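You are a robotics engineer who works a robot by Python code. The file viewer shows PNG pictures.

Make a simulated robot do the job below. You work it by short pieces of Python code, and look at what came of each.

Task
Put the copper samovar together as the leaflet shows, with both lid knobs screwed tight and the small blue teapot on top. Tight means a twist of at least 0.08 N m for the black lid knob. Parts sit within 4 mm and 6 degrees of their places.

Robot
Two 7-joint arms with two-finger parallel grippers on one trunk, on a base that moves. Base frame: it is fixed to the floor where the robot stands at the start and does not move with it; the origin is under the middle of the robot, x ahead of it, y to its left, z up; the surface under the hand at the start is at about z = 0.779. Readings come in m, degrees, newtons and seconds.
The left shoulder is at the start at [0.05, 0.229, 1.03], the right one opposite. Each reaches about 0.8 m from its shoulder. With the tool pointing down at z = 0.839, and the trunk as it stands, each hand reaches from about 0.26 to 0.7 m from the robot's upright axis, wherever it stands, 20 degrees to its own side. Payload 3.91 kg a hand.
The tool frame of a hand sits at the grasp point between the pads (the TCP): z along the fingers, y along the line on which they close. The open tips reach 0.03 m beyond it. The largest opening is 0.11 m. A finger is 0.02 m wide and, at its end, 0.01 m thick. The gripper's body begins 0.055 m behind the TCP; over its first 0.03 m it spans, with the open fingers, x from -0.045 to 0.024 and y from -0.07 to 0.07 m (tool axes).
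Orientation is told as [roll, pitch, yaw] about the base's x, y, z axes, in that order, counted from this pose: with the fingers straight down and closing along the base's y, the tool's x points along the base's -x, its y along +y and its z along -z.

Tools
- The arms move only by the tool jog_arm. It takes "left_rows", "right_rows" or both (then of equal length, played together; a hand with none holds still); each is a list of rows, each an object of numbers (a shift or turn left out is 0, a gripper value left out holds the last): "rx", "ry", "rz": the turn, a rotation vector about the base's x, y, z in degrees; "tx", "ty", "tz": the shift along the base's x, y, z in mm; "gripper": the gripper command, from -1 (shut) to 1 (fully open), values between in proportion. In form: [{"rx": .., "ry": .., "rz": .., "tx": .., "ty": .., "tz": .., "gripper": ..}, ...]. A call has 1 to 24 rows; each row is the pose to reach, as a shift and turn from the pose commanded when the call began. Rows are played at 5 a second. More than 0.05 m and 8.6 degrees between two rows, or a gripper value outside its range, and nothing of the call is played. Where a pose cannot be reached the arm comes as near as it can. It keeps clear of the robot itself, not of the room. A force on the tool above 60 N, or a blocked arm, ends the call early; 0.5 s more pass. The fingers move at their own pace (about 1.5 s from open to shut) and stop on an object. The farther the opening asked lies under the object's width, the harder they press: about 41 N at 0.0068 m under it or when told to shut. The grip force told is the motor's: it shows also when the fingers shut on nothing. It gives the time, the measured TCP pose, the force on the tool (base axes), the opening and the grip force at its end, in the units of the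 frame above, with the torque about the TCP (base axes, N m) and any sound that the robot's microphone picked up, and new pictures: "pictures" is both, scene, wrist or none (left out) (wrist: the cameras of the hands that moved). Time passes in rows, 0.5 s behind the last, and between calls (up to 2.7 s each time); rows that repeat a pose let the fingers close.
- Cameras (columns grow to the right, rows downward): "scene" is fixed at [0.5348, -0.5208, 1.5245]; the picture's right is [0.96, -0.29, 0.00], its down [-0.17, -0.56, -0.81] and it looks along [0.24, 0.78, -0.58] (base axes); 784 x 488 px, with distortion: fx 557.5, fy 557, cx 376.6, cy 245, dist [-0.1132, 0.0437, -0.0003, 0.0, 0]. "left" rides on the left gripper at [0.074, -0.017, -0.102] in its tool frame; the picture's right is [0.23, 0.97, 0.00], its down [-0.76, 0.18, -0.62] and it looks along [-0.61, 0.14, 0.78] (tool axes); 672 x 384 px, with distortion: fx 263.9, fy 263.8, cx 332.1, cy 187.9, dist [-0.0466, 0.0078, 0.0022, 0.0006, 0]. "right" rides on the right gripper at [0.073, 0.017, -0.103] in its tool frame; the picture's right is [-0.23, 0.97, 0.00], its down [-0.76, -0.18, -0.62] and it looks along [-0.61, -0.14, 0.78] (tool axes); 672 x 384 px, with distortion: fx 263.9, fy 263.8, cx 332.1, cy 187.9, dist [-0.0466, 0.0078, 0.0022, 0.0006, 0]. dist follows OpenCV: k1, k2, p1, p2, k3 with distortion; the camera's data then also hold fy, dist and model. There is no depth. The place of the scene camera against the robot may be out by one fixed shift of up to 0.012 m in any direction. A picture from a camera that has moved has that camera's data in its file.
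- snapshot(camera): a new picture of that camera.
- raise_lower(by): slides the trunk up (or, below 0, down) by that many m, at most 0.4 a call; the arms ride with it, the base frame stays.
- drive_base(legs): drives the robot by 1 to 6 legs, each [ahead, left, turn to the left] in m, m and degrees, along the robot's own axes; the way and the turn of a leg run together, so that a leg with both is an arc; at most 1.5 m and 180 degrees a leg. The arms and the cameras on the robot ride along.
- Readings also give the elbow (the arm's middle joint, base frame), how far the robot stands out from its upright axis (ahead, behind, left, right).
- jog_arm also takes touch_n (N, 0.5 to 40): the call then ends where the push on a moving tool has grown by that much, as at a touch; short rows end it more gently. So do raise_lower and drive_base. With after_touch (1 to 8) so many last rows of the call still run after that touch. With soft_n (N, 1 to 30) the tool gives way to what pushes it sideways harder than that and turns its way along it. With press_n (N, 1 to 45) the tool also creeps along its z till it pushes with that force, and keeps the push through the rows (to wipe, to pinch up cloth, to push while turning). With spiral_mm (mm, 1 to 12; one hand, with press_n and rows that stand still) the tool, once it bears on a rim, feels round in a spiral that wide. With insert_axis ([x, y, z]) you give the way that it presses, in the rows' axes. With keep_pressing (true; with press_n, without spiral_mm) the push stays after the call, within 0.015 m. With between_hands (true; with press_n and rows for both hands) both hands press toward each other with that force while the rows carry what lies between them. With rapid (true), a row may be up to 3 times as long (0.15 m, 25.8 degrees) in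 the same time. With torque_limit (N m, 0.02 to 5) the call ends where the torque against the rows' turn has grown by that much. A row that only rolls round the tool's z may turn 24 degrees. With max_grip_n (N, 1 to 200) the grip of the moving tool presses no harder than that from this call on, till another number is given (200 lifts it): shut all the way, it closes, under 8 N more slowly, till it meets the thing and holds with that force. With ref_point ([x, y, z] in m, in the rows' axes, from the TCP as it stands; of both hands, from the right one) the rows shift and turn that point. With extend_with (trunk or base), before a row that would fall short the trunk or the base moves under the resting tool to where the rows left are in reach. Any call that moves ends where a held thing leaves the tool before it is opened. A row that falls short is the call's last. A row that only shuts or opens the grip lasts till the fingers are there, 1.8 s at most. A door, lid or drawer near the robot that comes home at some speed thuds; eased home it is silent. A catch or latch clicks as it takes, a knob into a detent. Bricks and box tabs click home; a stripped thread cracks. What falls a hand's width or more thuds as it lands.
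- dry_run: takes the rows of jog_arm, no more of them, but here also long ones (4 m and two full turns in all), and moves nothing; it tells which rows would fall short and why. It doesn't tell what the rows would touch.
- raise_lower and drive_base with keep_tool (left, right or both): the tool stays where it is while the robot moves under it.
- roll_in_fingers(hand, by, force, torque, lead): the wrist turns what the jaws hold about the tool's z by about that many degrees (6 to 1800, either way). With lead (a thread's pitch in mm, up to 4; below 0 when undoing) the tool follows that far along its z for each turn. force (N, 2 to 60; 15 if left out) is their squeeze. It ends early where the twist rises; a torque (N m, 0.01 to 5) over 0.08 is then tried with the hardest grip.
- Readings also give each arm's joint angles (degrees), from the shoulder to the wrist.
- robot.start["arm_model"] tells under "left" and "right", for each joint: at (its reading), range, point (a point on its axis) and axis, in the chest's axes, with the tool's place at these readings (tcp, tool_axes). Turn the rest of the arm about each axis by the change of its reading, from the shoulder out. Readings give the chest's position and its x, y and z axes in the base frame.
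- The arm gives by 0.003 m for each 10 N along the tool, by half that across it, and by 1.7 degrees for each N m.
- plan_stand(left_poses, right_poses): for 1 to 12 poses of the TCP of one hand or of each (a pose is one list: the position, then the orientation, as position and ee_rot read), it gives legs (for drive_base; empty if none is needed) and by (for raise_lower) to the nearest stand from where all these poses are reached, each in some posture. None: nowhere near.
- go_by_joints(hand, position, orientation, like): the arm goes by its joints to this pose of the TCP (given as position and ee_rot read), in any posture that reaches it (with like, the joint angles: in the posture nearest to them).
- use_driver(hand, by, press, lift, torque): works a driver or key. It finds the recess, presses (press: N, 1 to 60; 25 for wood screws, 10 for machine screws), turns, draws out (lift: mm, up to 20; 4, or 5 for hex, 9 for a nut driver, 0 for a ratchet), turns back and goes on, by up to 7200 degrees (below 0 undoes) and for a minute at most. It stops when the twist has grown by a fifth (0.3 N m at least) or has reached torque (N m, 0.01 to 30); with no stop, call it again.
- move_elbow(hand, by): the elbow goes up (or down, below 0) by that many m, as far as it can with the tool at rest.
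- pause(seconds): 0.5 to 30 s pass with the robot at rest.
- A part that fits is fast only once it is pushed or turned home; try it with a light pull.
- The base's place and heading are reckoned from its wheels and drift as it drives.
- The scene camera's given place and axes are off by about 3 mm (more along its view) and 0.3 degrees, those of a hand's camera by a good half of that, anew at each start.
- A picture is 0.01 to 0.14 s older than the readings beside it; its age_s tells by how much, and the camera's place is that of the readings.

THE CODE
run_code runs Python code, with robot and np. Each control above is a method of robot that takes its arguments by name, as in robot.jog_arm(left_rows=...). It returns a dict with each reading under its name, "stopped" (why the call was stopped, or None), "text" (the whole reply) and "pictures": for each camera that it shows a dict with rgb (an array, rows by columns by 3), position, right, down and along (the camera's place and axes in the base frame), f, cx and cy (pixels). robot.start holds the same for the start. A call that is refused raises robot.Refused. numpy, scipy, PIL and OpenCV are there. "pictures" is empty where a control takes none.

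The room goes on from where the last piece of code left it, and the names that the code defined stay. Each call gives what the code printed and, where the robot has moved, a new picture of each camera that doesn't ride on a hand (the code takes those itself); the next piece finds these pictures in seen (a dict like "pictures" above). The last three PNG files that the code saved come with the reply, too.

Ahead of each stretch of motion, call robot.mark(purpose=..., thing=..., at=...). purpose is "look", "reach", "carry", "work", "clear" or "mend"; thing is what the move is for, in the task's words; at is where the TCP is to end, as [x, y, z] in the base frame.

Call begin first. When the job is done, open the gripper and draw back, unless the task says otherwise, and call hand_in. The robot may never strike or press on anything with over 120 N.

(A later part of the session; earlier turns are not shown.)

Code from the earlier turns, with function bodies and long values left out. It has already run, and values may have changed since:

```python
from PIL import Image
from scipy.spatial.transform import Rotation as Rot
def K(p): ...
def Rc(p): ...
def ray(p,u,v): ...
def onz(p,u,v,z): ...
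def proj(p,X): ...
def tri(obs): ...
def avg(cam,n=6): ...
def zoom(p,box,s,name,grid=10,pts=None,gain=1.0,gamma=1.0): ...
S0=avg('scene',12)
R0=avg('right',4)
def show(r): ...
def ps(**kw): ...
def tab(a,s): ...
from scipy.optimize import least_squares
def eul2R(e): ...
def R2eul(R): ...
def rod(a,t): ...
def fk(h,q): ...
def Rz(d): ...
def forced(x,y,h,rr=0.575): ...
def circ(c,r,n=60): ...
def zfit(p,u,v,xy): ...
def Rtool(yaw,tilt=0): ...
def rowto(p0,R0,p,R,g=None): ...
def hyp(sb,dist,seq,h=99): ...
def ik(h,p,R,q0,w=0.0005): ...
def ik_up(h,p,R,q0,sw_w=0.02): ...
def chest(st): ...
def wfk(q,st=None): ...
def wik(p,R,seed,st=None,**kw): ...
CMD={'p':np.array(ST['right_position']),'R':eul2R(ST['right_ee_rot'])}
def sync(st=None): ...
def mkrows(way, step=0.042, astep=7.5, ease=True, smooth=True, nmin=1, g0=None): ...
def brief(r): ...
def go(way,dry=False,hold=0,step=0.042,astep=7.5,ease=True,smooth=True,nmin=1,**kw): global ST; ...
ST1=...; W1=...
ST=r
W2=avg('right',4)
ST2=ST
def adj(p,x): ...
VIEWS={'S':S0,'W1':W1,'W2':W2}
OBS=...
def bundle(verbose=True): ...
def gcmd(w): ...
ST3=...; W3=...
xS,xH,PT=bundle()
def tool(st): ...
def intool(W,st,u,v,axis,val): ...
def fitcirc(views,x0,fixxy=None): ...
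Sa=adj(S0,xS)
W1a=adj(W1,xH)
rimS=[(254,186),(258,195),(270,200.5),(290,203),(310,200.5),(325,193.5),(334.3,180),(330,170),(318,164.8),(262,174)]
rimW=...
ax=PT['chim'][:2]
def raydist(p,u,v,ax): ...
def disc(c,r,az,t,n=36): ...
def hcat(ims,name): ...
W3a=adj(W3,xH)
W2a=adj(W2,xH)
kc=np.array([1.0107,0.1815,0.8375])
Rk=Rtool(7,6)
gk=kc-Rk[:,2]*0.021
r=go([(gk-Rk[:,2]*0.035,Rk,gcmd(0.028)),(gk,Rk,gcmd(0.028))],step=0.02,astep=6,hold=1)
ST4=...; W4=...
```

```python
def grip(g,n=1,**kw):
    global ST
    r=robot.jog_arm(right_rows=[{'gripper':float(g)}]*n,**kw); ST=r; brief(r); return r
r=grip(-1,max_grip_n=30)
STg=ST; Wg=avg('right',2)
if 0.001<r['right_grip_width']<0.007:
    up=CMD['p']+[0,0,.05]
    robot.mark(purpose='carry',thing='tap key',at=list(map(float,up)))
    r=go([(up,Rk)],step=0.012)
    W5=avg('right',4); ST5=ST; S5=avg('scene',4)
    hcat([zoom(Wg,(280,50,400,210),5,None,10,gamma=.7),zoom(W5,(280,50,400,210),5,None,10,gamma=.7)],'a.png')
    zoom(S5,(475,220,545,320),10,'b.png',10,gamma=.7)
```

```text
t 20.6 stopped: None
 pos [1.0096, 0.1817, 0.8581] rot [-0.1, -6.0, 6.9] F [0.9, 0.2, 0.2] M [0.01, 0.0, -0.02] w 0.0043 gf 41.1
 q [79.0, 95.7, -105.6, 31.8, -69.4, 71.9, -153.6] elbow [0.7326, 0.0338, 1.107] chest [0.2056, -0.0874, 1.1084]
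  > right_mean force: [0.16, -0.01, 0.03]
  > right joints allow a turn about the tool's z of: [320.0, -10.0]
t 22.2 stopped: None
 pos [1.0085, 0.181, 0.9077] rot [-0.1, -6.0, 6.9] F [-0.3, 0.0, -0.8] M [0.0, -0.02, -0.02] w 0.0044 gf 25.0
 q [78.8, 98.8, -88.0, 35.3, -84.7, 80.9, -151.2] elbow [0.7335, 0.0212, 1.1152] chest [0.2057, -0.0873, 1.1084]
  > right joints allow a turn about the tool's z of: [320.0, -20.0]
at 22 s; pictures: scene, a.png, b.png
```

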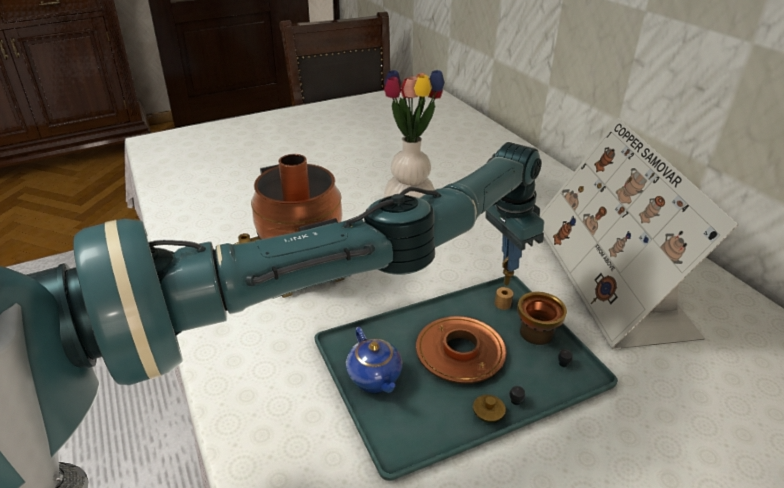

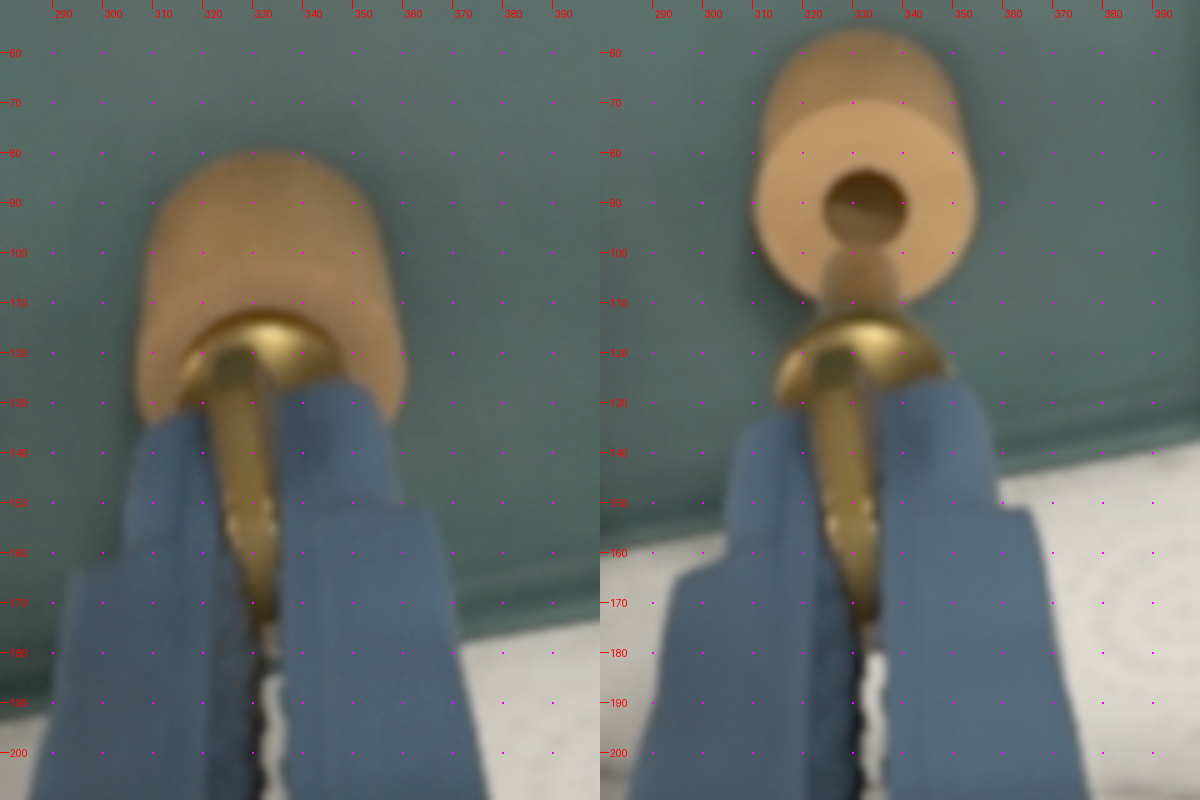

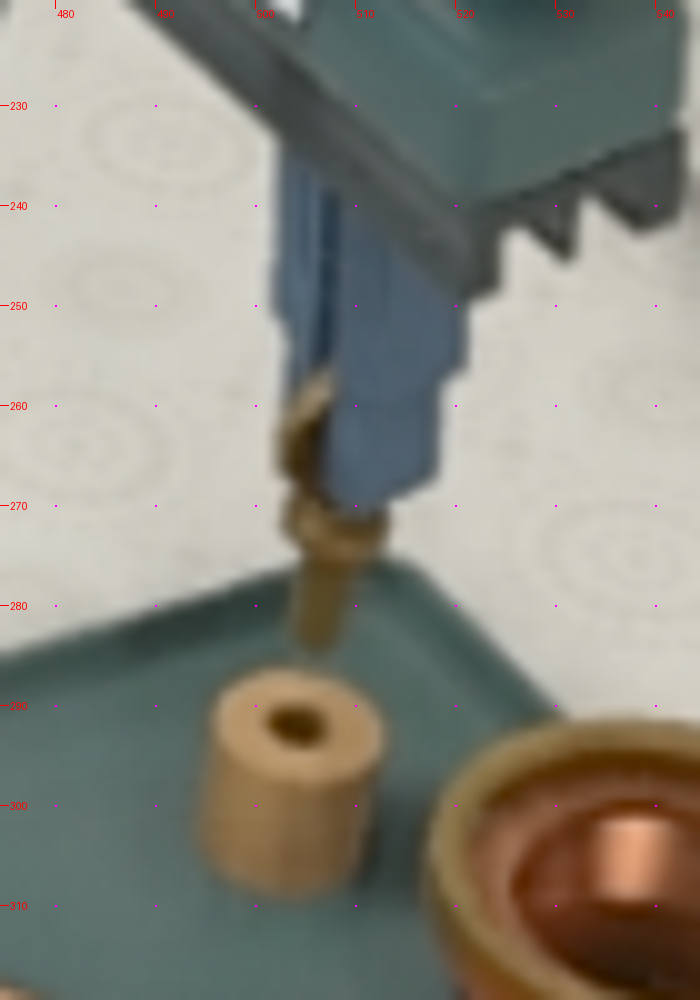

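```python
W5a=adj(W5,xH); S5a=adj(S5,xS)
tip,e=tri([(W5a,331.6,104.7),(S5a,505.9,283.4)]); hole,e2=tri([(W5a,332.6,91.2),(S5a,504,292.1)]); print(tip,e,hole,e2)
p,R=tool(ST5); tipT=R.T@(tip-p); print('tip in tool',tipT,'rel',tip-p)
sock=PT['socket']; azS=np.degrees(np.arctan2(*(PT['chim']-PT['spout'])[1::-1])); print(azS)
Rs=Rtool(azS+90,6)
hov=sock+[0,0,.02]-Rs@tipT; print(hov)
way=[([.93,.18,.98],Rtool(17,6)),([.66,.19,1.05],Rtool(70,6)),([.55,.28,1.05],Rtool(95,6)),([hov[0]-.003,hov[1]-.01,1.035],Rs),(hov,Rs)]
robot.mark(purpose='carry',thing='tap key',at=list(map(float,hov)))
r=go(way)
if r:
    W6=avg('right',4); ST6=ST; S6=avg('scene',4); W6a=adj(W6,xH)
    zoom(W6a,(230,20,430,220),6,'a.png',10,gamma=.7,pts=proj(W6a,circ(sock,.006,24)))
```

```text
[1.0093 0.1805 0.8353] [array([-0. ,  0.4]), array([-0.2,  0.1])] [1.0096 0.1816 0.8127] [array([ 0. , -0.1]), array([ 0., -0.])]
tip in tool [ 0.0068 -0.0005  0.0721] rel [ 0.0008 -0.0005 -0.0724]
8.56490274867739
[0.546  0.3874 0.9922]
t 26.2 stopped: None
 pos [0.5469, 0.3899, 0.991] rot [-0.2, -6.1, 98.6] F [-0.1, 0.5, -0.4] M [0.02, 0.01, 0.03] w 0.0044 gf 26.0
 q [66.3, 77.1, -50.1, 106.5, -93.4, 102.2, -152.6] elbow [0.7016, 0.1281, 1.0894] chest [0.205, -0.0873, 1.1124]
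  > right joints allow a turn about the tool's z of: [320.0, -20.0]
at 26 s; pictures: scene, a.png
```

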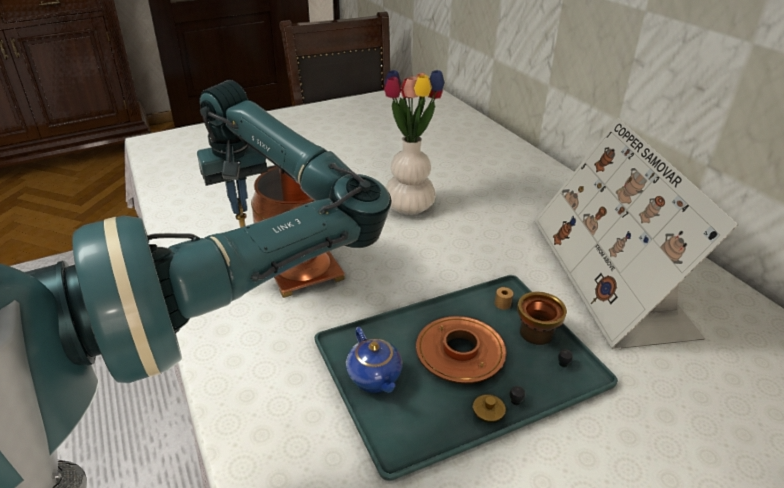

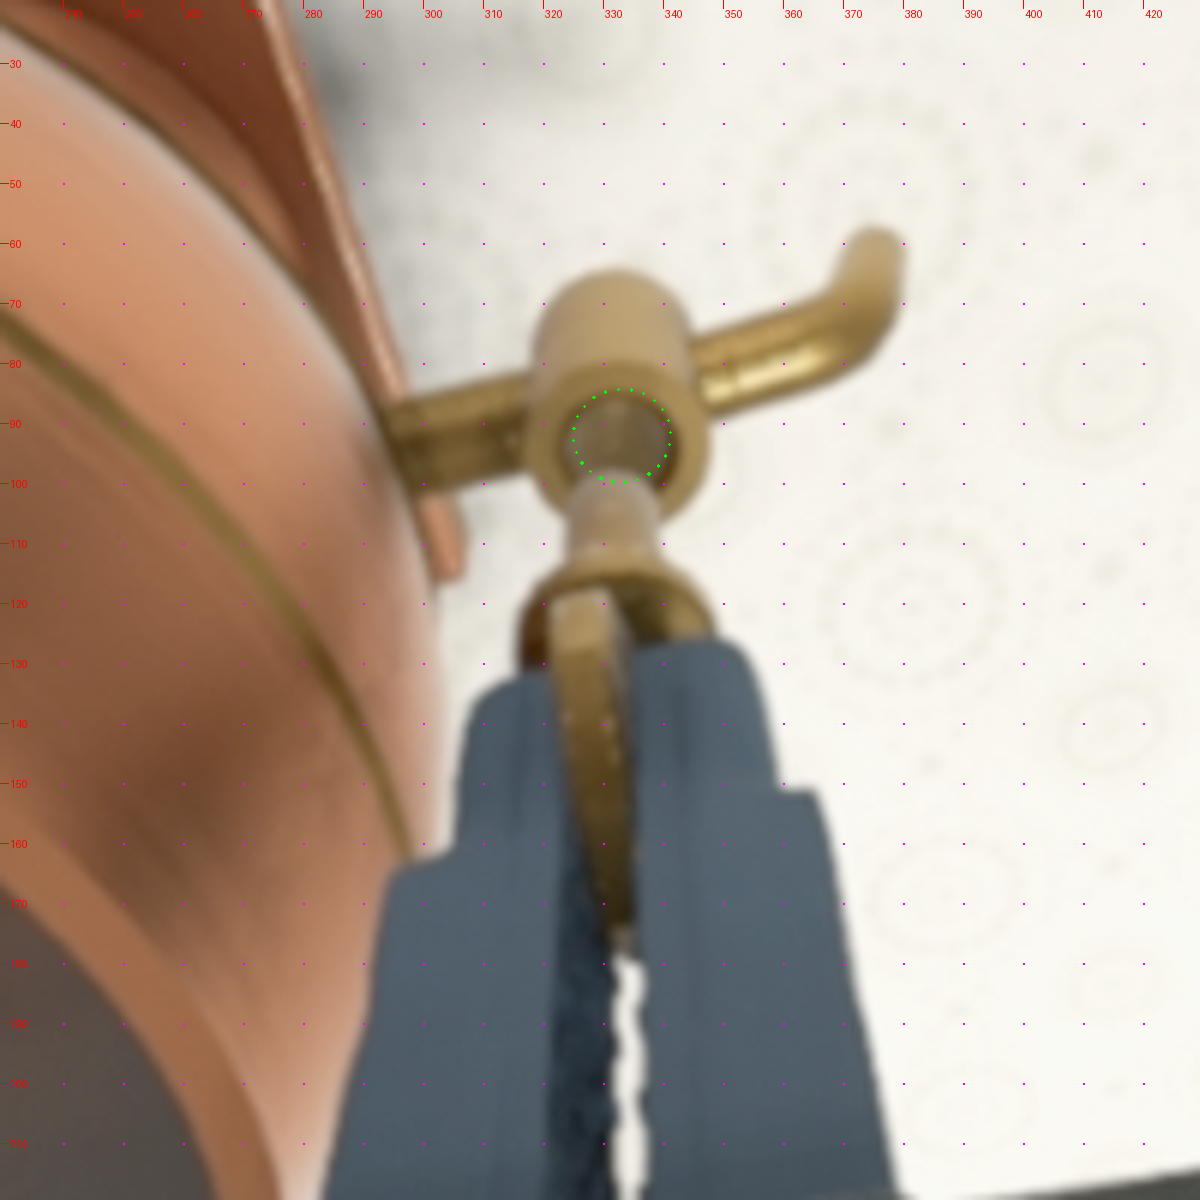

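```python
def now():
    r=robot.snapshot(camera='right'); return r
r=now(); print([k for k in r]); 
print(W6['position'],r['pictures']['right']['position'])
p,R=tool(ST6); camT=R.T@(W6['position']-p); print(camT, (lambda p,R:R.T@(W5['position']-p))(*tool(ST5)))
print('hole',onz(W6a,332.6,93.2,.8998),'tip',p+R@tipT,proj(W6a,p+R@tipT))
print(fitcirc([(W6a,[(317,94),(347.5,92),(332,80),(321.5,84),(343,83),(320,102),(344,102)])],[.546,.388,.8998,.011]))
print(r.get('right_position'),CMD['p'])
```

```text
['stopped', 'text', 'taken', 'pictures']
[0.5437 0.3026 1.087 ] [0.5437 0.3026 1.087 ]
[ 0.0752  0.0159 -0.1046] [ 0.0726  0.0159 -0.1023]
hole [0.5468 0.3889 0.8998] tip [0.5475 0.3909 0.9186] [[332.3269 107.8267]]
(array([0.5439, 0.3028, 1.0872, 0.    ]), array([ 0.,  0., -0., -0.,  0.,  0., -0.]))
None [0.546  0.3874 0.9922]
at 26 s; pictures: none, as the robot has not moved
```

```python
print(r['text'],r['taken'])
for W,st in ((R0,robot.start),(W1,ST1),(W2,ST2),(W3,ST3),(W4,ST4),(Wg,STg),(W5,ST5),(W6,ST6)):
    p,R=tool(st); print(R.T@(W['position']-p),np.degrees(Rot.from_matrix(Rc(W)@R).as_rotvec()))
p,R=tool(robot.start); camT=R.T@(R0['position']-p); camR=Rc(R0)@R
def toolW(W):
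    R=Rc(W).T@camR; U,_,Vt=np.linalg.svd(R); R=U@Vt; return W['position']-R@camT,R
p,R=toolW(W5); tipT=R.T@(tip-p); print(tipT)
p,R=toolW(W6); print(p,R2eul(R),'tip',p+R@tipT,proj(W6a,p+R@tipT))
```

```text
taken 
[ 0.0714  0.0156 -0.1025] [ 27.362   34.5189 -98.7353]
[ 0.0722  0.0159 -0.1027] [ 27.2765  34.766  -98.8299]
[ 0.0709  0.0143 -0.1015] [ 27.4817  34.6102 -98.7953]
[ 0.0719  0.0161 -0.1033] [ 27.522  34.51  -98.698]
[ 0.072   0.0159 -0.1037] [ 27.3327  34.6926 -98.6443]
[ 0.072   0.0158 -0.1037] [ 27.3606  34.7024 -98.602 ]
[ 0.0726  0.0159 -0.1023] [ 27.447   34.6658 -98.6153]
[ 0.0752  0.0159 -0.1046] [ 27.4152  34.5615 -98.7224]
[ 0.0062 -0.0007  0.0721]
[0.5472 0.3861 0.9928] [-0.2016 -6.1599 98.6042] tip [0.5479 0.3878 0.9205] [[331.5656 105.1246]]
at 26 s; pictures: none, as the robot has not moved
```

```python
c0=CMD['p']+[-.001,.001,0]
end=np.r_[c0[:2],0.9435]
robot.mark(purpose='carry',thing='tap key',at=list(map(float,end)))
r=go([(np.r_[c0[:2],.980],Rs),(end,Rs)],step=0.005,ease=False,touch_n=3)
W7=avg('right',4); ST7=ST; W7a=adj(W7,xH); print(toolW(W7)[0])
zoom(W7a,(230,40,430,240),6,'a.png',10,gamma=.7,pts=proj(W7a,circ(sock,.011,24)))
```

```text
t 28.0 stopped: stopped in row 6 (right hand): the force on the tool changed by as much as was asked; the commanded pose now lies on the row's line, as far along as the tool got
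 pos [0.5453, 0.3899, 0.9704] rot [-0.3, -6.5, 98.6] F [0.7, 1.7, 0.3] M [0.1, -0.04, -0.02] w 0.0044 gf 25.7
 q [63.6, 78.1, -51.2, 107.8, -94.6, 98.3, -152.3] elbow [0.7086, 0.1223, 1.0893] chest [0.2049, -0.0872, 1.1124]
  > right joints allow a turn about the tool's z of: [320.0, -20.0]
  > stopped in row 6 (right hand): the force on the tool changed by as much as was asked; the commanded pose now lies on the row's line, as far along as the tool got
[0.5453 0.3875 0.9716]
at 28 s; pictures: scene, a.png
```

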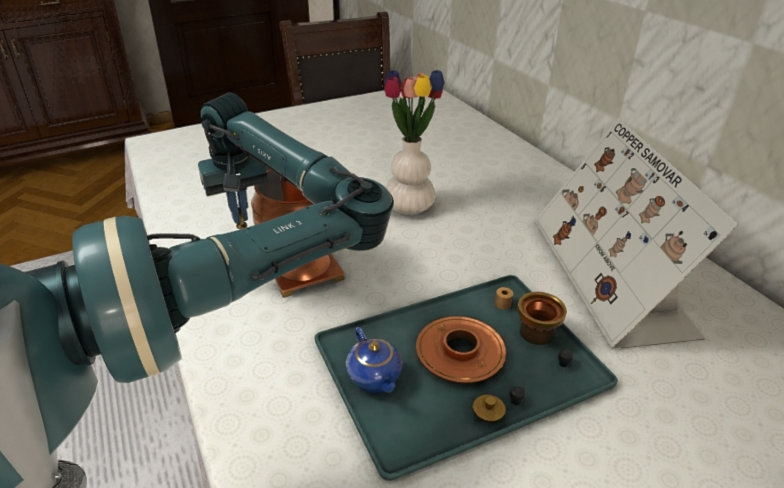

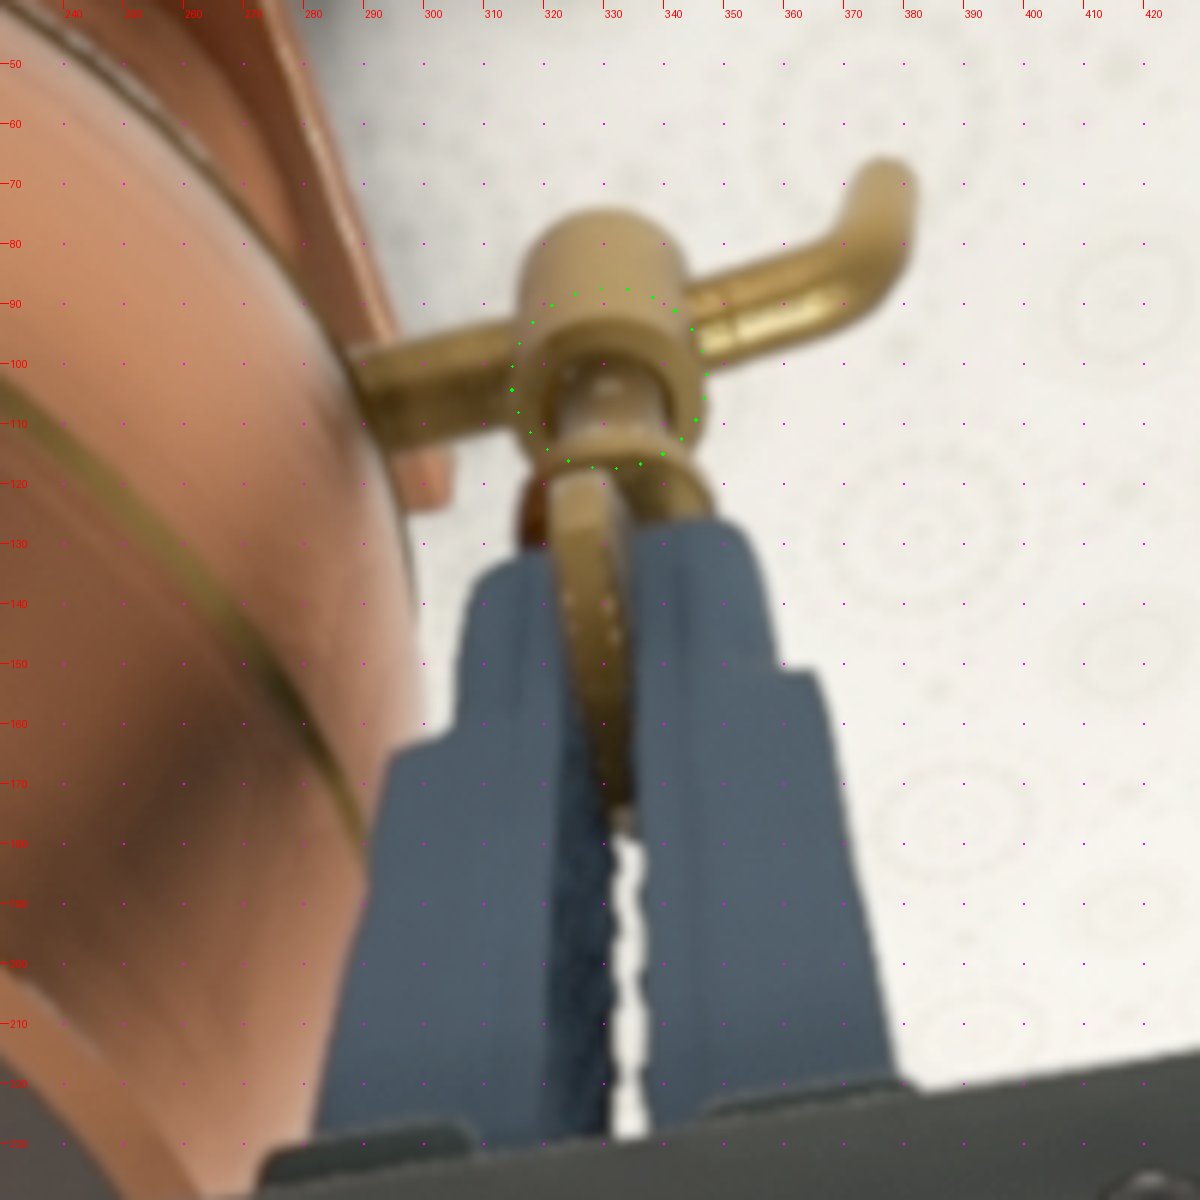

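```python
for n,a,b,z in [('cloth',(377,120),(378,127.5),.779),('cloth2',(413,85),(416.5,91),.779),('spout',(375.5,62),(377,70),.8586),('hole',(332.6,93.2),(330.7,107.5),.8998),('plate corner',(305.5,115.5),(303.5,123.5),.795)]:
    print(n,onz(W6a,*a,z),onz(W7a,*b,z))
S7=avg('scene',4)
d=np.abs(S7['rgb'].astype(float)-S0['rgb'])
hcat([zoom(S0,(260,240,350,305),7,None,10),zoom(S7,(260,240,350,305),7,None,10)],'a.png')
r=robot.pause(seconds=0.5); brief(r)
W7b=avg('right',2); print(toolW(W7b)[0],R2eul(toolW(W7b)[1]),R2eul(toolW(W7)[1]),R2eul(toolW(W6)[1]))
```

```text
cloth [0.4932 0.4861 0.779 ] [0.4933 0.4879 0.779 ]
cloth2 [0.4516 0.4417 0.779 ] [0.4514 0.4428 0.779 ]
spout [0.5096 0.3833 0.8586] [0.5098 0.3844 0.8586]
hole [0.5468 0.3889 0.8998] [0.5468 0.3914 0.8998]
plate corner [0.5837 0.4628 0.795 ] [0.5832 0.4647 0.795 ]
t 28.5 stopped: None
 pos [0.5453, 0.39, 0.9705] rot [-0.3, -6.4, 98.6] F [-0.1, 2.2, -0.3] M [0.18, -0.04, 0.01] w 0.0044 gf 25.3
 q [63.6, 78.0, -51.1, 107.7, -94.5, 98.4, -152.3] elbow [0.7086, 0.1223, 1.0893] chest [0.205, -0.087, 1.1124]
  > right_mean force: [0.61, 2.03, 0.25]
[0.5457 0.3875 0.9718] [-0.2712 -6.4001 98.5874] [-0.3881 -6.6386 98.6516] [-0.2016 -6.1599 98.6042]
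at 29 s; pictures: scene, a.png
```

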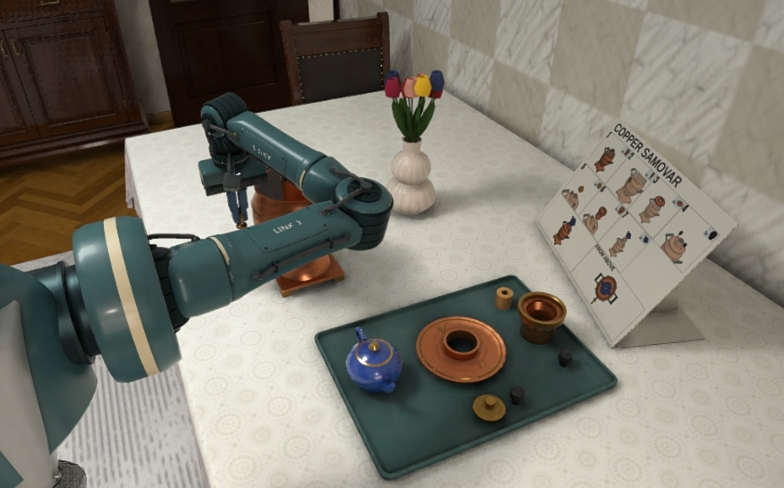

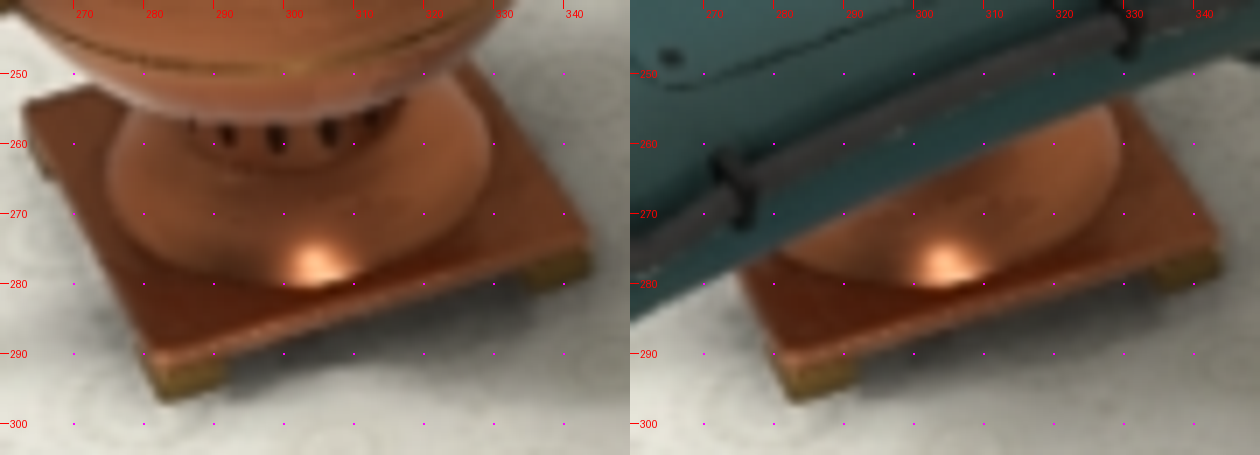

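```python
def rel(d,**kw):
    return go([(CMD['p']+np.array(x)/1000,CMD['R']) for x in d],**kw)
robot.mark(purpose='work',thing='tap key',at=[0.5453,0.392,0.944])
r=rel([[0,2,-1],[0,2,-27.5]],step=0.004,ease=False,smooth=False,touch_n=4)
W8=avg('right',4); ST8=ST; W8a=adj(W8,xH); print(toolW(W8)[0])
zoom(W8a,(230,40,430,240),6,'a.png',10,gamma=.7)
```

```text
t 31.0 stopped: stopped in row 8 (right hand): the force on the tool changed by as much as was asked; the commanded pose now lies on the row's line, as far along as the tool got
 pos [0.5454, 0.3921, 0.9453] rot [-0.1, -6.1, 98.6] F [0.3, 1.0, 0.8] M [0.09, 0.02, -0.01] w 0.0044 gf 25.5
 q [60.6, 78.4, -52.6, 107.6, -95.9, 94.4, -152.6] elbow [0.708, 0.1179, 1.0838] chest [0.2049, -0.0873, 1.1123]
  > right joints allow a turn about the tool's z of: [320.0, -20.0]
  > stopped in row 8 (right hand): the force on the tool changed by as much as was asked; the commanded pose now lies on the row's line, as far along as the tool got
[0.5454 0.3891 0.9454]
at 31 s; pictures: scene, a.png
```

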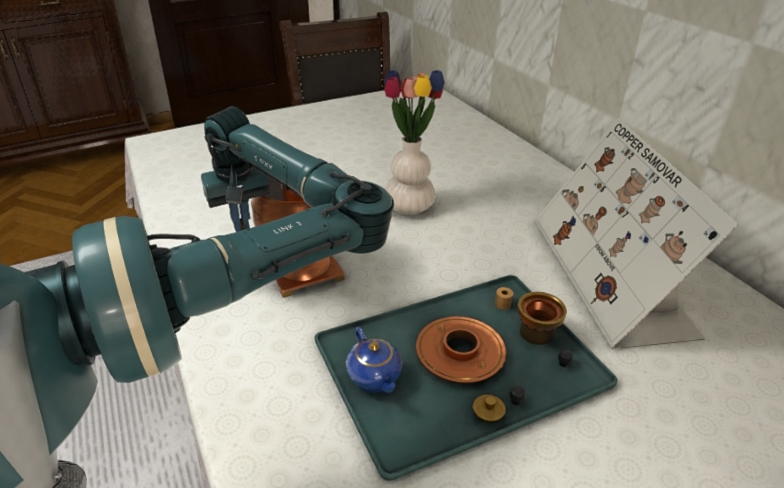

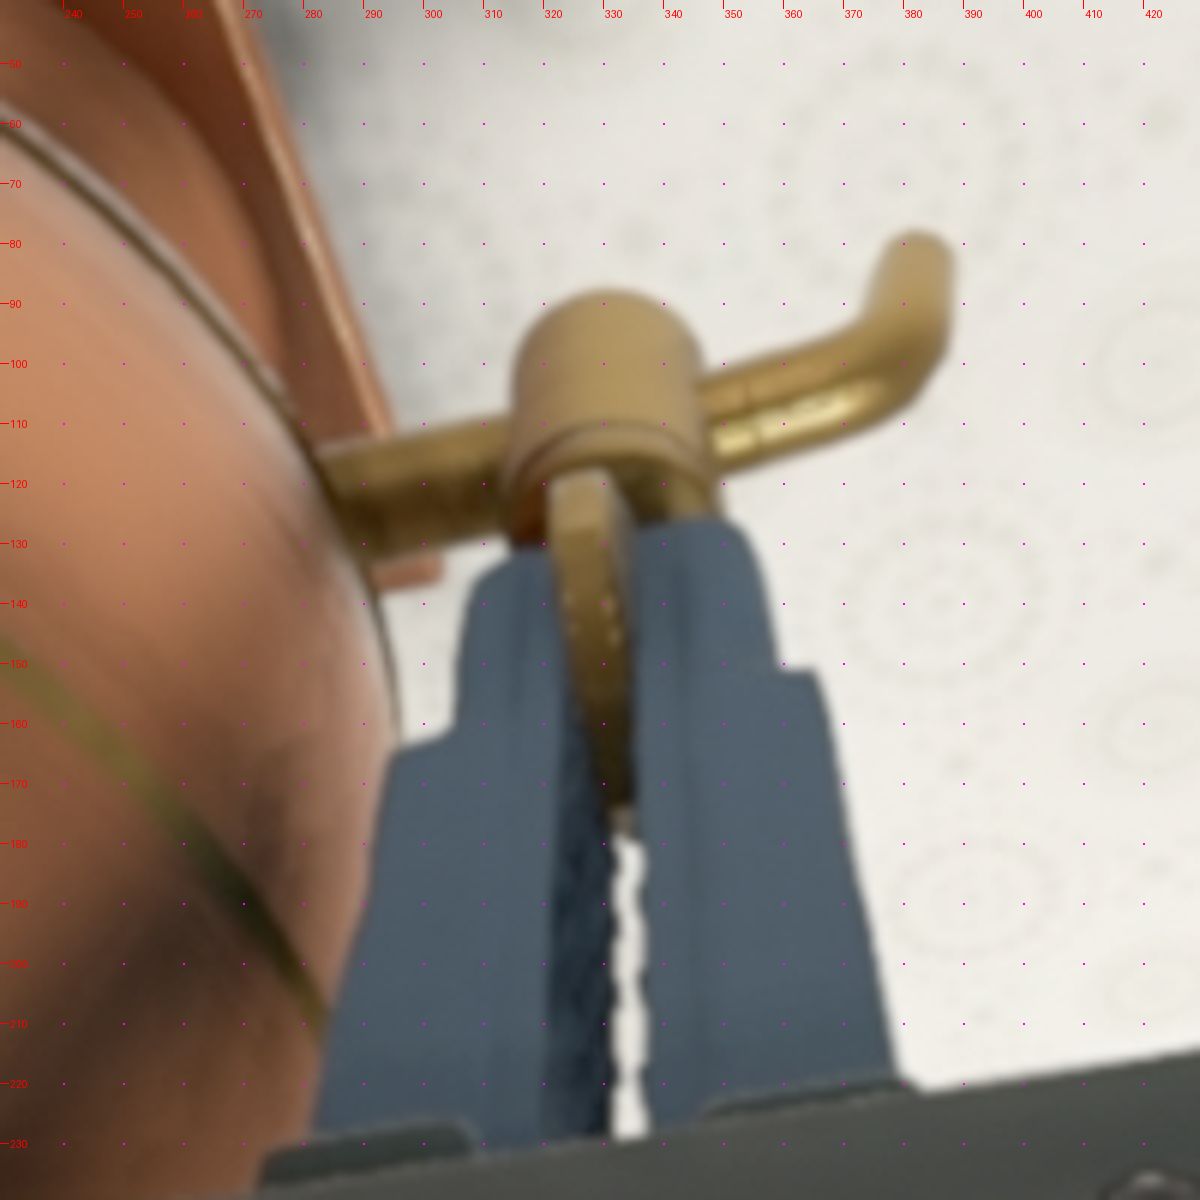

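```python
robot.mark(purpose='work',thing='tap key',at=[0.5454,0.3925,0.944])
r=rel([[0,0.4,-2.4]],step=0.001,ease=False,hold=2)
W9=avg('right',4); print(toolW(W9)[0])
hcat([zoom(W8,(280,70,400,150),6,None,10,gamma=.7),zoom(W9,(280,70,400,150),6,None,10,gamma=.7)],'a.png')
```

```text
t 32.1 stopped: None
 pos [0.5454, 0.3921, 0.9453] rot [-0.1, -6.3, 98.6] F [0.3, 0.0, 2.0] M [0.03, 0.0, 0.01] w 0.0044 gf 25.5
 q [60.5, 78.4, -52.6, 107.6, -95.9, 94.3, -152.7] elbow [0.708, 0.1179, 1.0838] chest [0.2048, -0.0874, 1.1124]
  > right_mean force: [0.17, 0.42, 2.54]
  > right joints allow a turn about the tool's z of: [320.0, -20.0]
[0.5453 0.3891 0.9455]
at 32 s; pictures: scene, a.png
```

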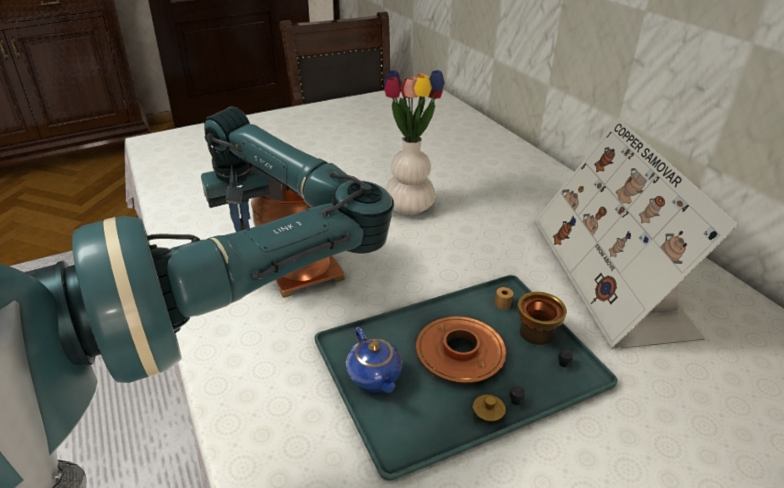

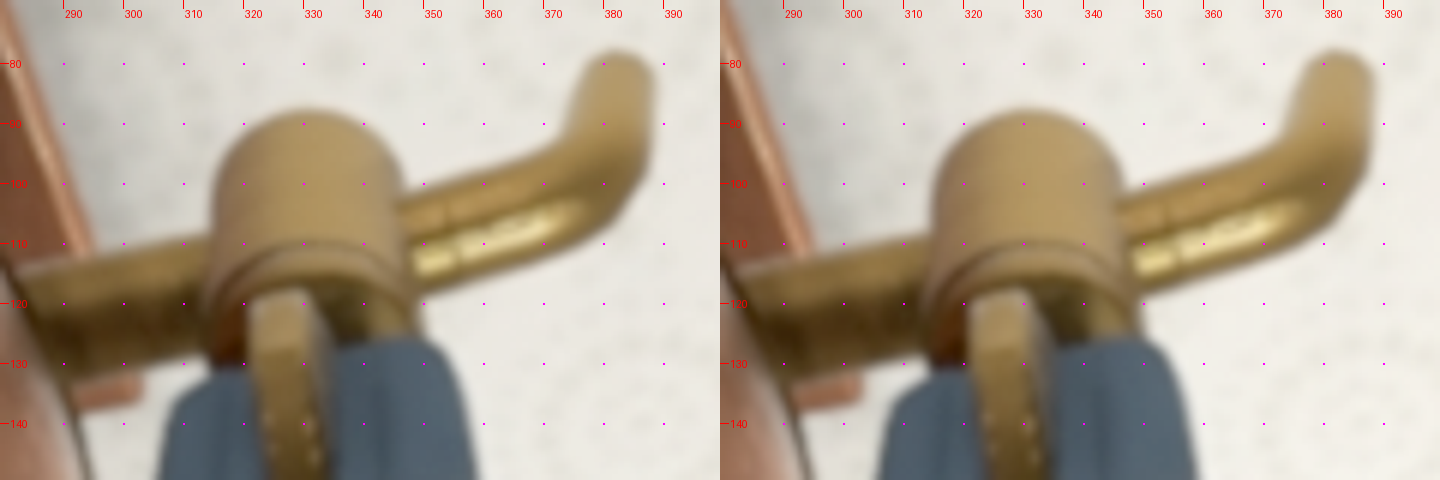

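```python
sync(); 
robot.mark(purpose='clear',thing='tap key',at=[0.545,0.39,1.02])
r=robot.jog_arm(right_rows=[dict(tz=1.5,gripper=gcmd(0.013))]*2); ST=r; brief(r); sync()
Rl=Rtool(42,0); lid=PT['collar'].copy()
pre=np.r_[lid[:2],0.90]
way=[([.5454,.392,.985],Rs),([.543,.385,1.02],Rs),([.56,.28,1.04],Rtool(88,5),gcmd(.03)),([.72,.16,1.0],Rtool(60,2),gcmd(.08)),(pre+[-.01,0,.02],Rl,gcmd(.08)),(pre,Rl,gcmd(.08))]
robot.mark(purpose='reach',thing='lid',at=list(map(float,pre)))
r=go(way)
if r:
    W10=avg('right',4); ST10=ST; S10=avg('scene',6); W10a=adj(W10,xH); print(toolW(W10)[0])
    zoom(W10a,(180,0,500,240),4,'a.png',20,gamma=.8)
    zoom(S10,(215,195,285,270),10,'b.png',10,gamma=.8)
```

```text
t 32.6 stopped: None
 pos [0.5454, 0.3919, 0.9448] rot [-0.1, -6.0, 98.6] F [0.2, 0.8, -0.8] M [0.02, -0.01, 0.0] w 0.0132 gf 0.1
 q [60.5, 78.4, -52.6, 107.6, -95.9, 94.3, -152.6] elbow [0.708, 0.1179, 1.0838] chest [0.2049, -0.0872, 1.1123]
  > right joints allow a turn about the tool's z of: [320.0, -20.0]
t 36.2 stopped: None
 pos [0.8776, 0.088, 0.9005] rot [0.0, -0.1, 42.0] F [0.3, -0.1, -0.8] M [-0.02, 0.01, 0.01] w 0.0796 gf 0.1
 q [77.6, 131.2, -93.5, 88.7, -81.3, 77.4, -166.4] elbow [0.6967, -0.1425, 1.1518] chest [0.2053, -0.088, 1.1131]
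  > right joints allow a turn about the tool's z of: [360.0, 0.0]
[0.8783 0.0868 0.9011]
at 36 s; pictures: scene, a.png, b.png
```

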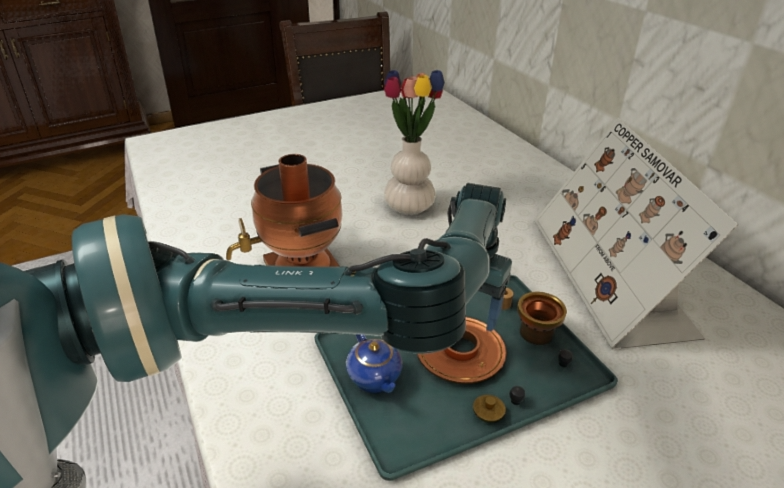

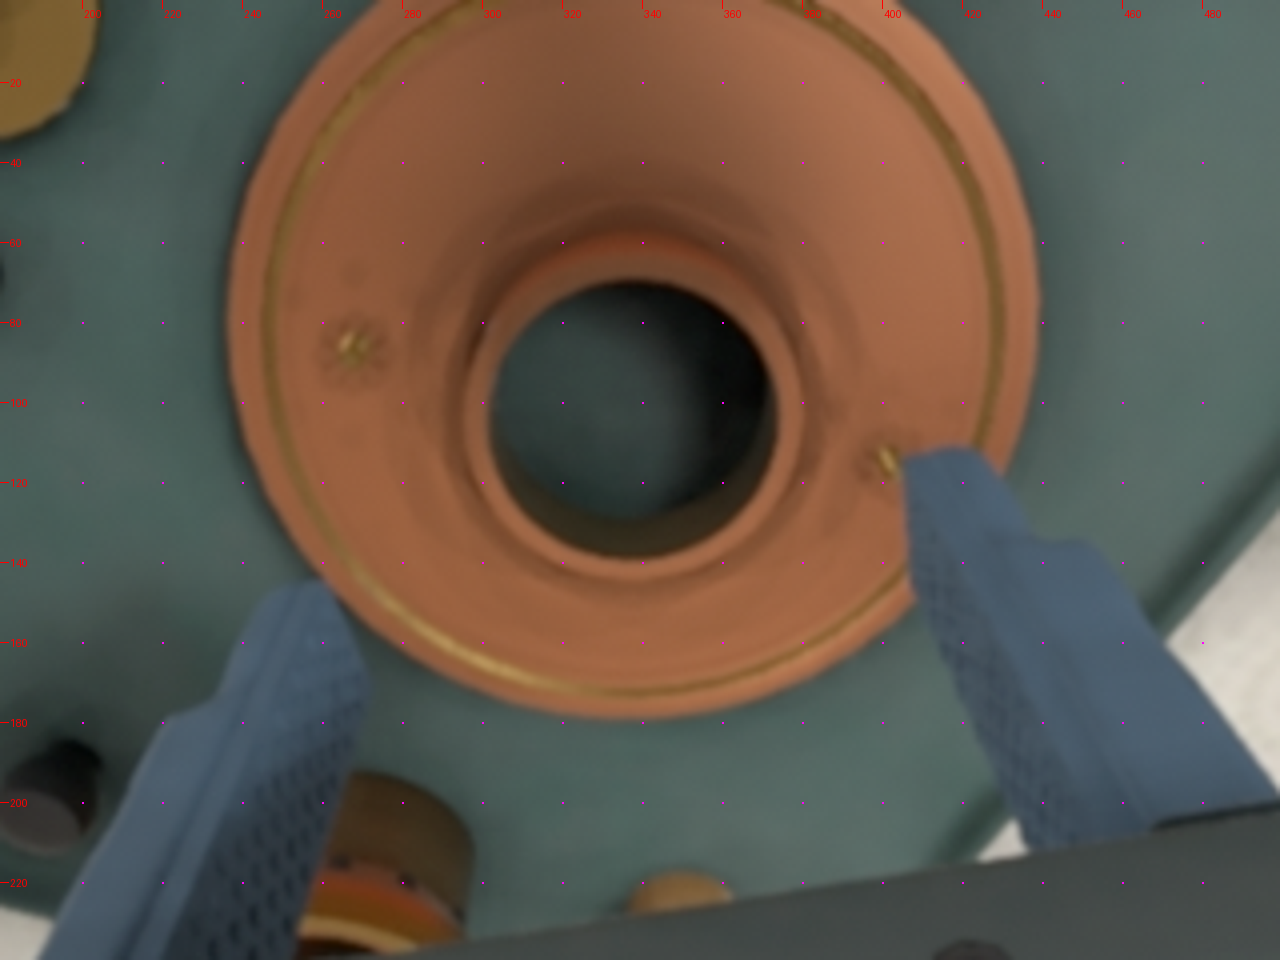

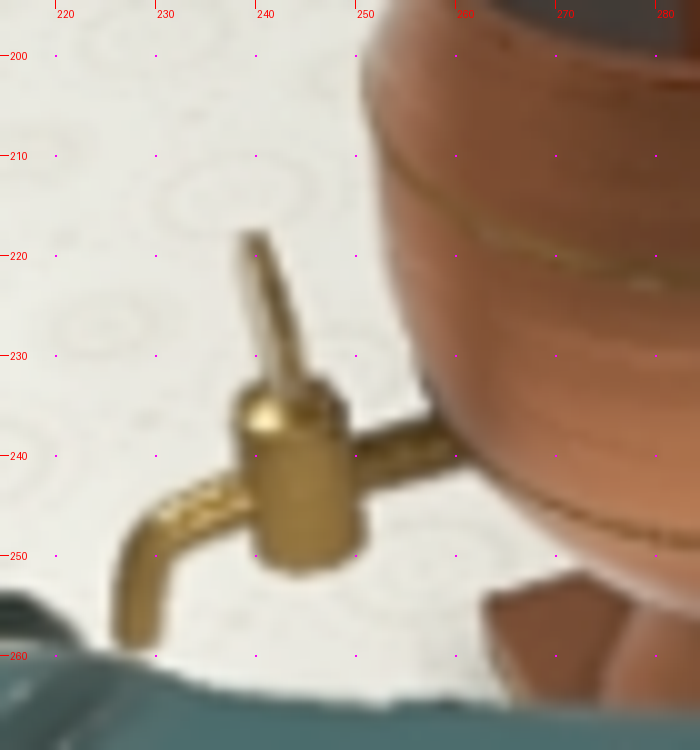

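```python
from scipy.ndimage import map_coordinates, gaussian_filter
def edgefit(views,c,r,band=0.003,sign=0,angs=None,fixz=False,fixr=False,n=72,it=3,chan=None,minstr=0.3,show=False):
    # fit a level circle to colour edges; views: list of (picture, angles or None)
    x=np.array([*c,r],float)
    for k in range(it):
        data=[]
        for p,an in views:
            img=gaussian_filter(p['rgb'].astype(float),(0.6,0.6,0))
            A=np.radians(np.linspace(0,360,n,endpoint=False) if an is None else np.array(an))
            rs=np.linspace(-band,band,41); pts=[];st=[]
            for a in A:
                X=np.c_[x[0]+(x[3]+rs)*np.cos(a),x[1]+(x[3]+rs)*np.sin(a),np.full(41,x[2])]; uv=proj(p,X)
                if uv.min()<1 or uv[:,0].max()>img.shape[1]-2 or uv[:,1].max()>img.shape[0]-2: continue
                v=np.stack([map_coordinates(img[...,ch],[uv[:,1],uv[:,0]],order=3,prefilter=False) for ch in range(3)],1)
                g=np.gradient(v,axis=0)
                g=np.linalg.norm(g,axis=1) if chan is None else g@np.array(chan,float)
                i=int(np.argmax(g))
                if 0<i<40 and g[i]>0: pts.append(uv[i]); st.append(g[i])
            st=np.array(st); pts=np.array(pts)[st>minstr*np.median(st)]
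            D=np.array([ray(p,*q) for q in pts]); data.append((p,pts,D))
        def f(y):
            z=c[2] if fixz else y[2]; rr=r if fixr else y[3]; res=[]
            for p,pts,D in data:
                X=p['position']+D*((z-p['position'][2])/D[:,2])[:,None]; sc=p['f']/np.linalg.norm(X[0]-p['position'])
                res.append((np.hypot(X[:,0]-y[0],X[:,1]-y[1])-rr)*sc)
            return np.r_[np.concatenate(res),(y[2]-z)*1e3,(y[3]-rr)*1e3]
        s=least_squares(f,x,x_scale=.001,loss='soft_l1',f_scale=.3); x=s.x
    return x,round(float(np.median(np.abs(s.fun))),2),[len(d[1]) for d in data]
print('collar hole',fitcirc([(W10a,[(301.3,104),(337,69.3),(374,102),(337,138.6),(312,79),(363,79),(312,129),(363,128)]),(Sa,[(446.2,340.5),(476.3,342),(461,330.8),(461,351.2)])],[.877,.088,.81,.027]))
print('collar out',fitcirc([(W10a,[(295.3,104),(380.5,102),(337,144),(337,63)]),(Sa,[(442.8,340.5),(479.3,342),(461,328.7),(461,353.6)])],[.877,.088,.81,.031]))
print('rim',edgefit([(W10a,[a for a in range(0,360,5) if not (95<a<125 or 335<a<355)]),(Sa,None),(W1a,None)],(.8774,.088,.792),.077,band=.005,chan=(-1,0.3,0.7)))
print(tri([(W10a,267.5,86),(Sa,481,364),(W1a,56.6,75.3)]),tri([(W10a,401,115),(Sa,441,327),(W1a,131.3,97.7)]))
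hcat([zoom(W10,(252,70,284,102),18,None,5,gamma=1),zoom(W10,(384,98,416,130),18,None,5,gamma=1)],'a.png')
zoom(S0,(410,310,512,388),12,'b.png',10)
```

```text
collar hole (array([0.8797, 0.0904, 0.8078, 0.027 ]), array([ 0.7, -0. ,  0.9,  0.9,  0.5,  0.2,  1. ,  0.7, -0. , -1.2, -2.3, -1.3]))
collar out (array([0.88  , 0.0913, 0.8066, 0.0319]), array([ 1.1,  0.4,  1. , -0.4,  0.8, -0.6, -1.5, -0.9]))
rim (array([0.8792, 0.0897, 0.7938, 0.0801]), 0.38, [47, 72, 72])
(array([0.8936, 0.0369, 0.7996]), [array([-0.2, -1.3]), array([ 0.3, -0.2]), array([0.4, 0.2])]) (array([0.8625, 0.1403, 0.7999]), [array([ 0.3, -1.4]), array([0.3, 0. ]), array([0.2, 0.5])])
at 36 s; pictures: a.png, b.png
```

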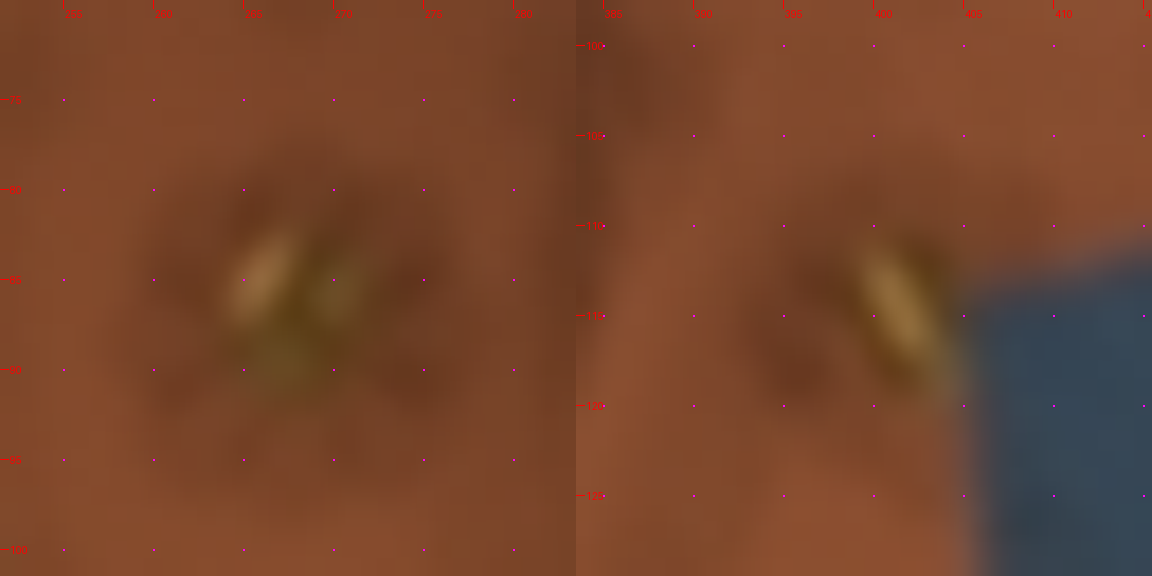

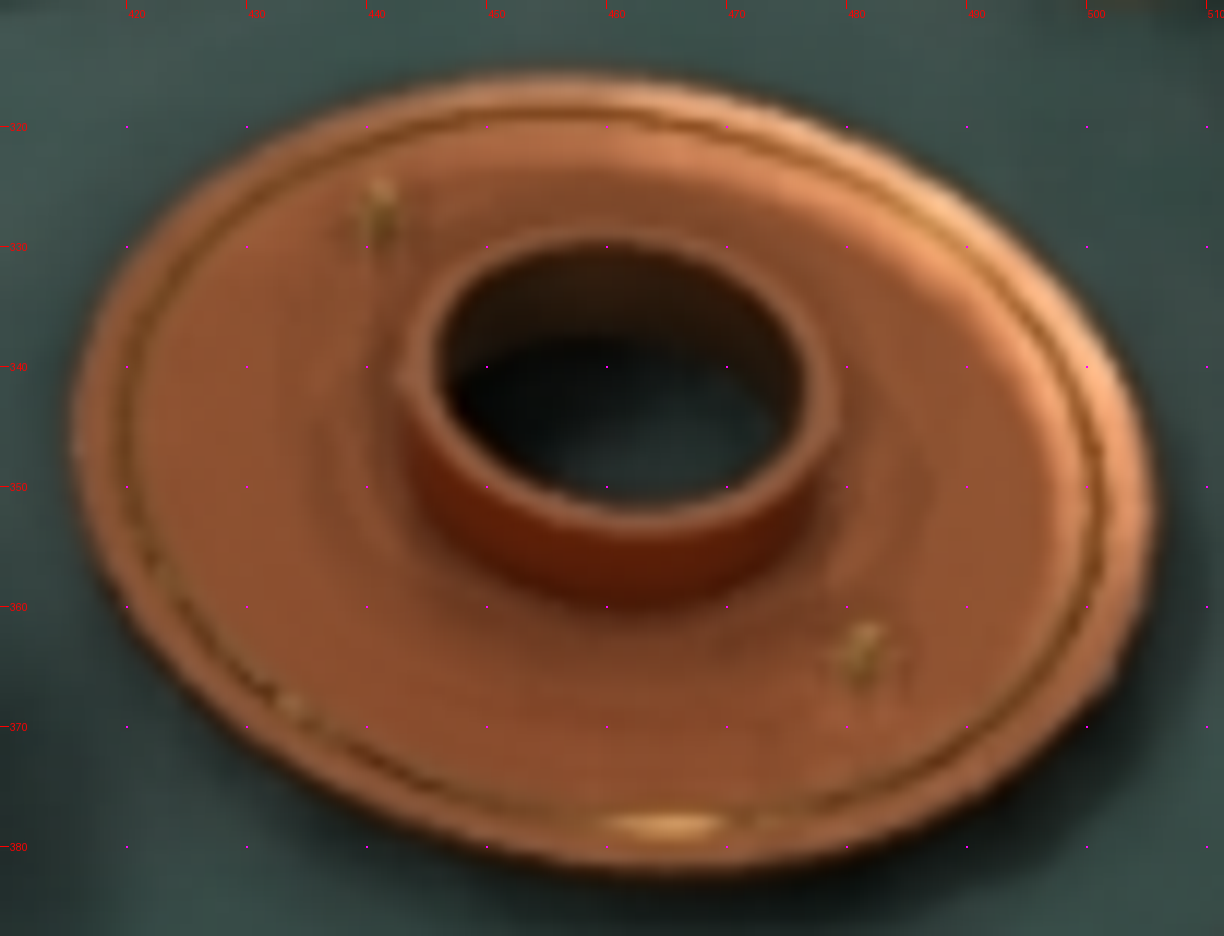

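```python
lidc=np.array([0.8788,0.0892]); pW,RW=toolW(W10)
off=CMD['p']-pW
g=np.r_[lidc,0.8235]+off
robot.mark(purpose='reach',thing='lid',at=list(map(float,g)))
r=go([(g+[0,0,.02],Rl,gcmd(.075))],step=0.03)
r=go([(g,Rl)],step=0.005,ease=False,touch_n=4)
if not r['stopped']: r=grip(-1,max_grip_n=35)
W11=avg('right',4); ST11=ST; W11a=adj(W11,xH); print(toolW(W11)[0])
Image.fromarray(W11['rgb']).resize((1344,768),Image.BICUBIC).save('r.png')
```

```text
t 37.1 stopped: None
 pos [0.8789, 0.0882, 0.843] rot [0.0, -0.1, 42.0] F [0.1, -0.3, -0.1] M [0.0, -0.02, 0.0] w 0.0755 gf 0.2
 q [81.9, 128.4, -104.4, 86.8, -83.4, 69.7, -166.2] elbow [0.7006, -0.1335, 1.1353] chest [0.2043, -0.088, 1.1153]
  > right joints allow a turn about the tool's z of: [360.0, 0.0]
t 38.7 stopped: stopped in row 5 (right hand): the force on the tool changed by as much as was asked; the commanded pose now lies on the row's line, as far along as the tool got
 pos [0.8778, 0.089, 0.8262] rot [0.0, -0.1, 42.0] F [-0.8, -0.6, 0.9] M [0.05, 0.04, 0.05] w 0.0755 gf 0.0
 q [82.5, 127.2, -107.5, 85.8, -83.3, 67.0, -166.2] elbow [0.707, -0.1297, 1.1283] chest [0.2042, -0.088, 1.1152]
  > right joints allow a turn about the tool's z of: [360.0, 0.0]
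  > stopped in row 5 (right hand): the force on the tool changed by as much as was asked; the commanded pose now lies on the row's line, as far along as the tool got
[0.8772 0.089  0.8264]
at 39 s; pictures: scene, r.png
```

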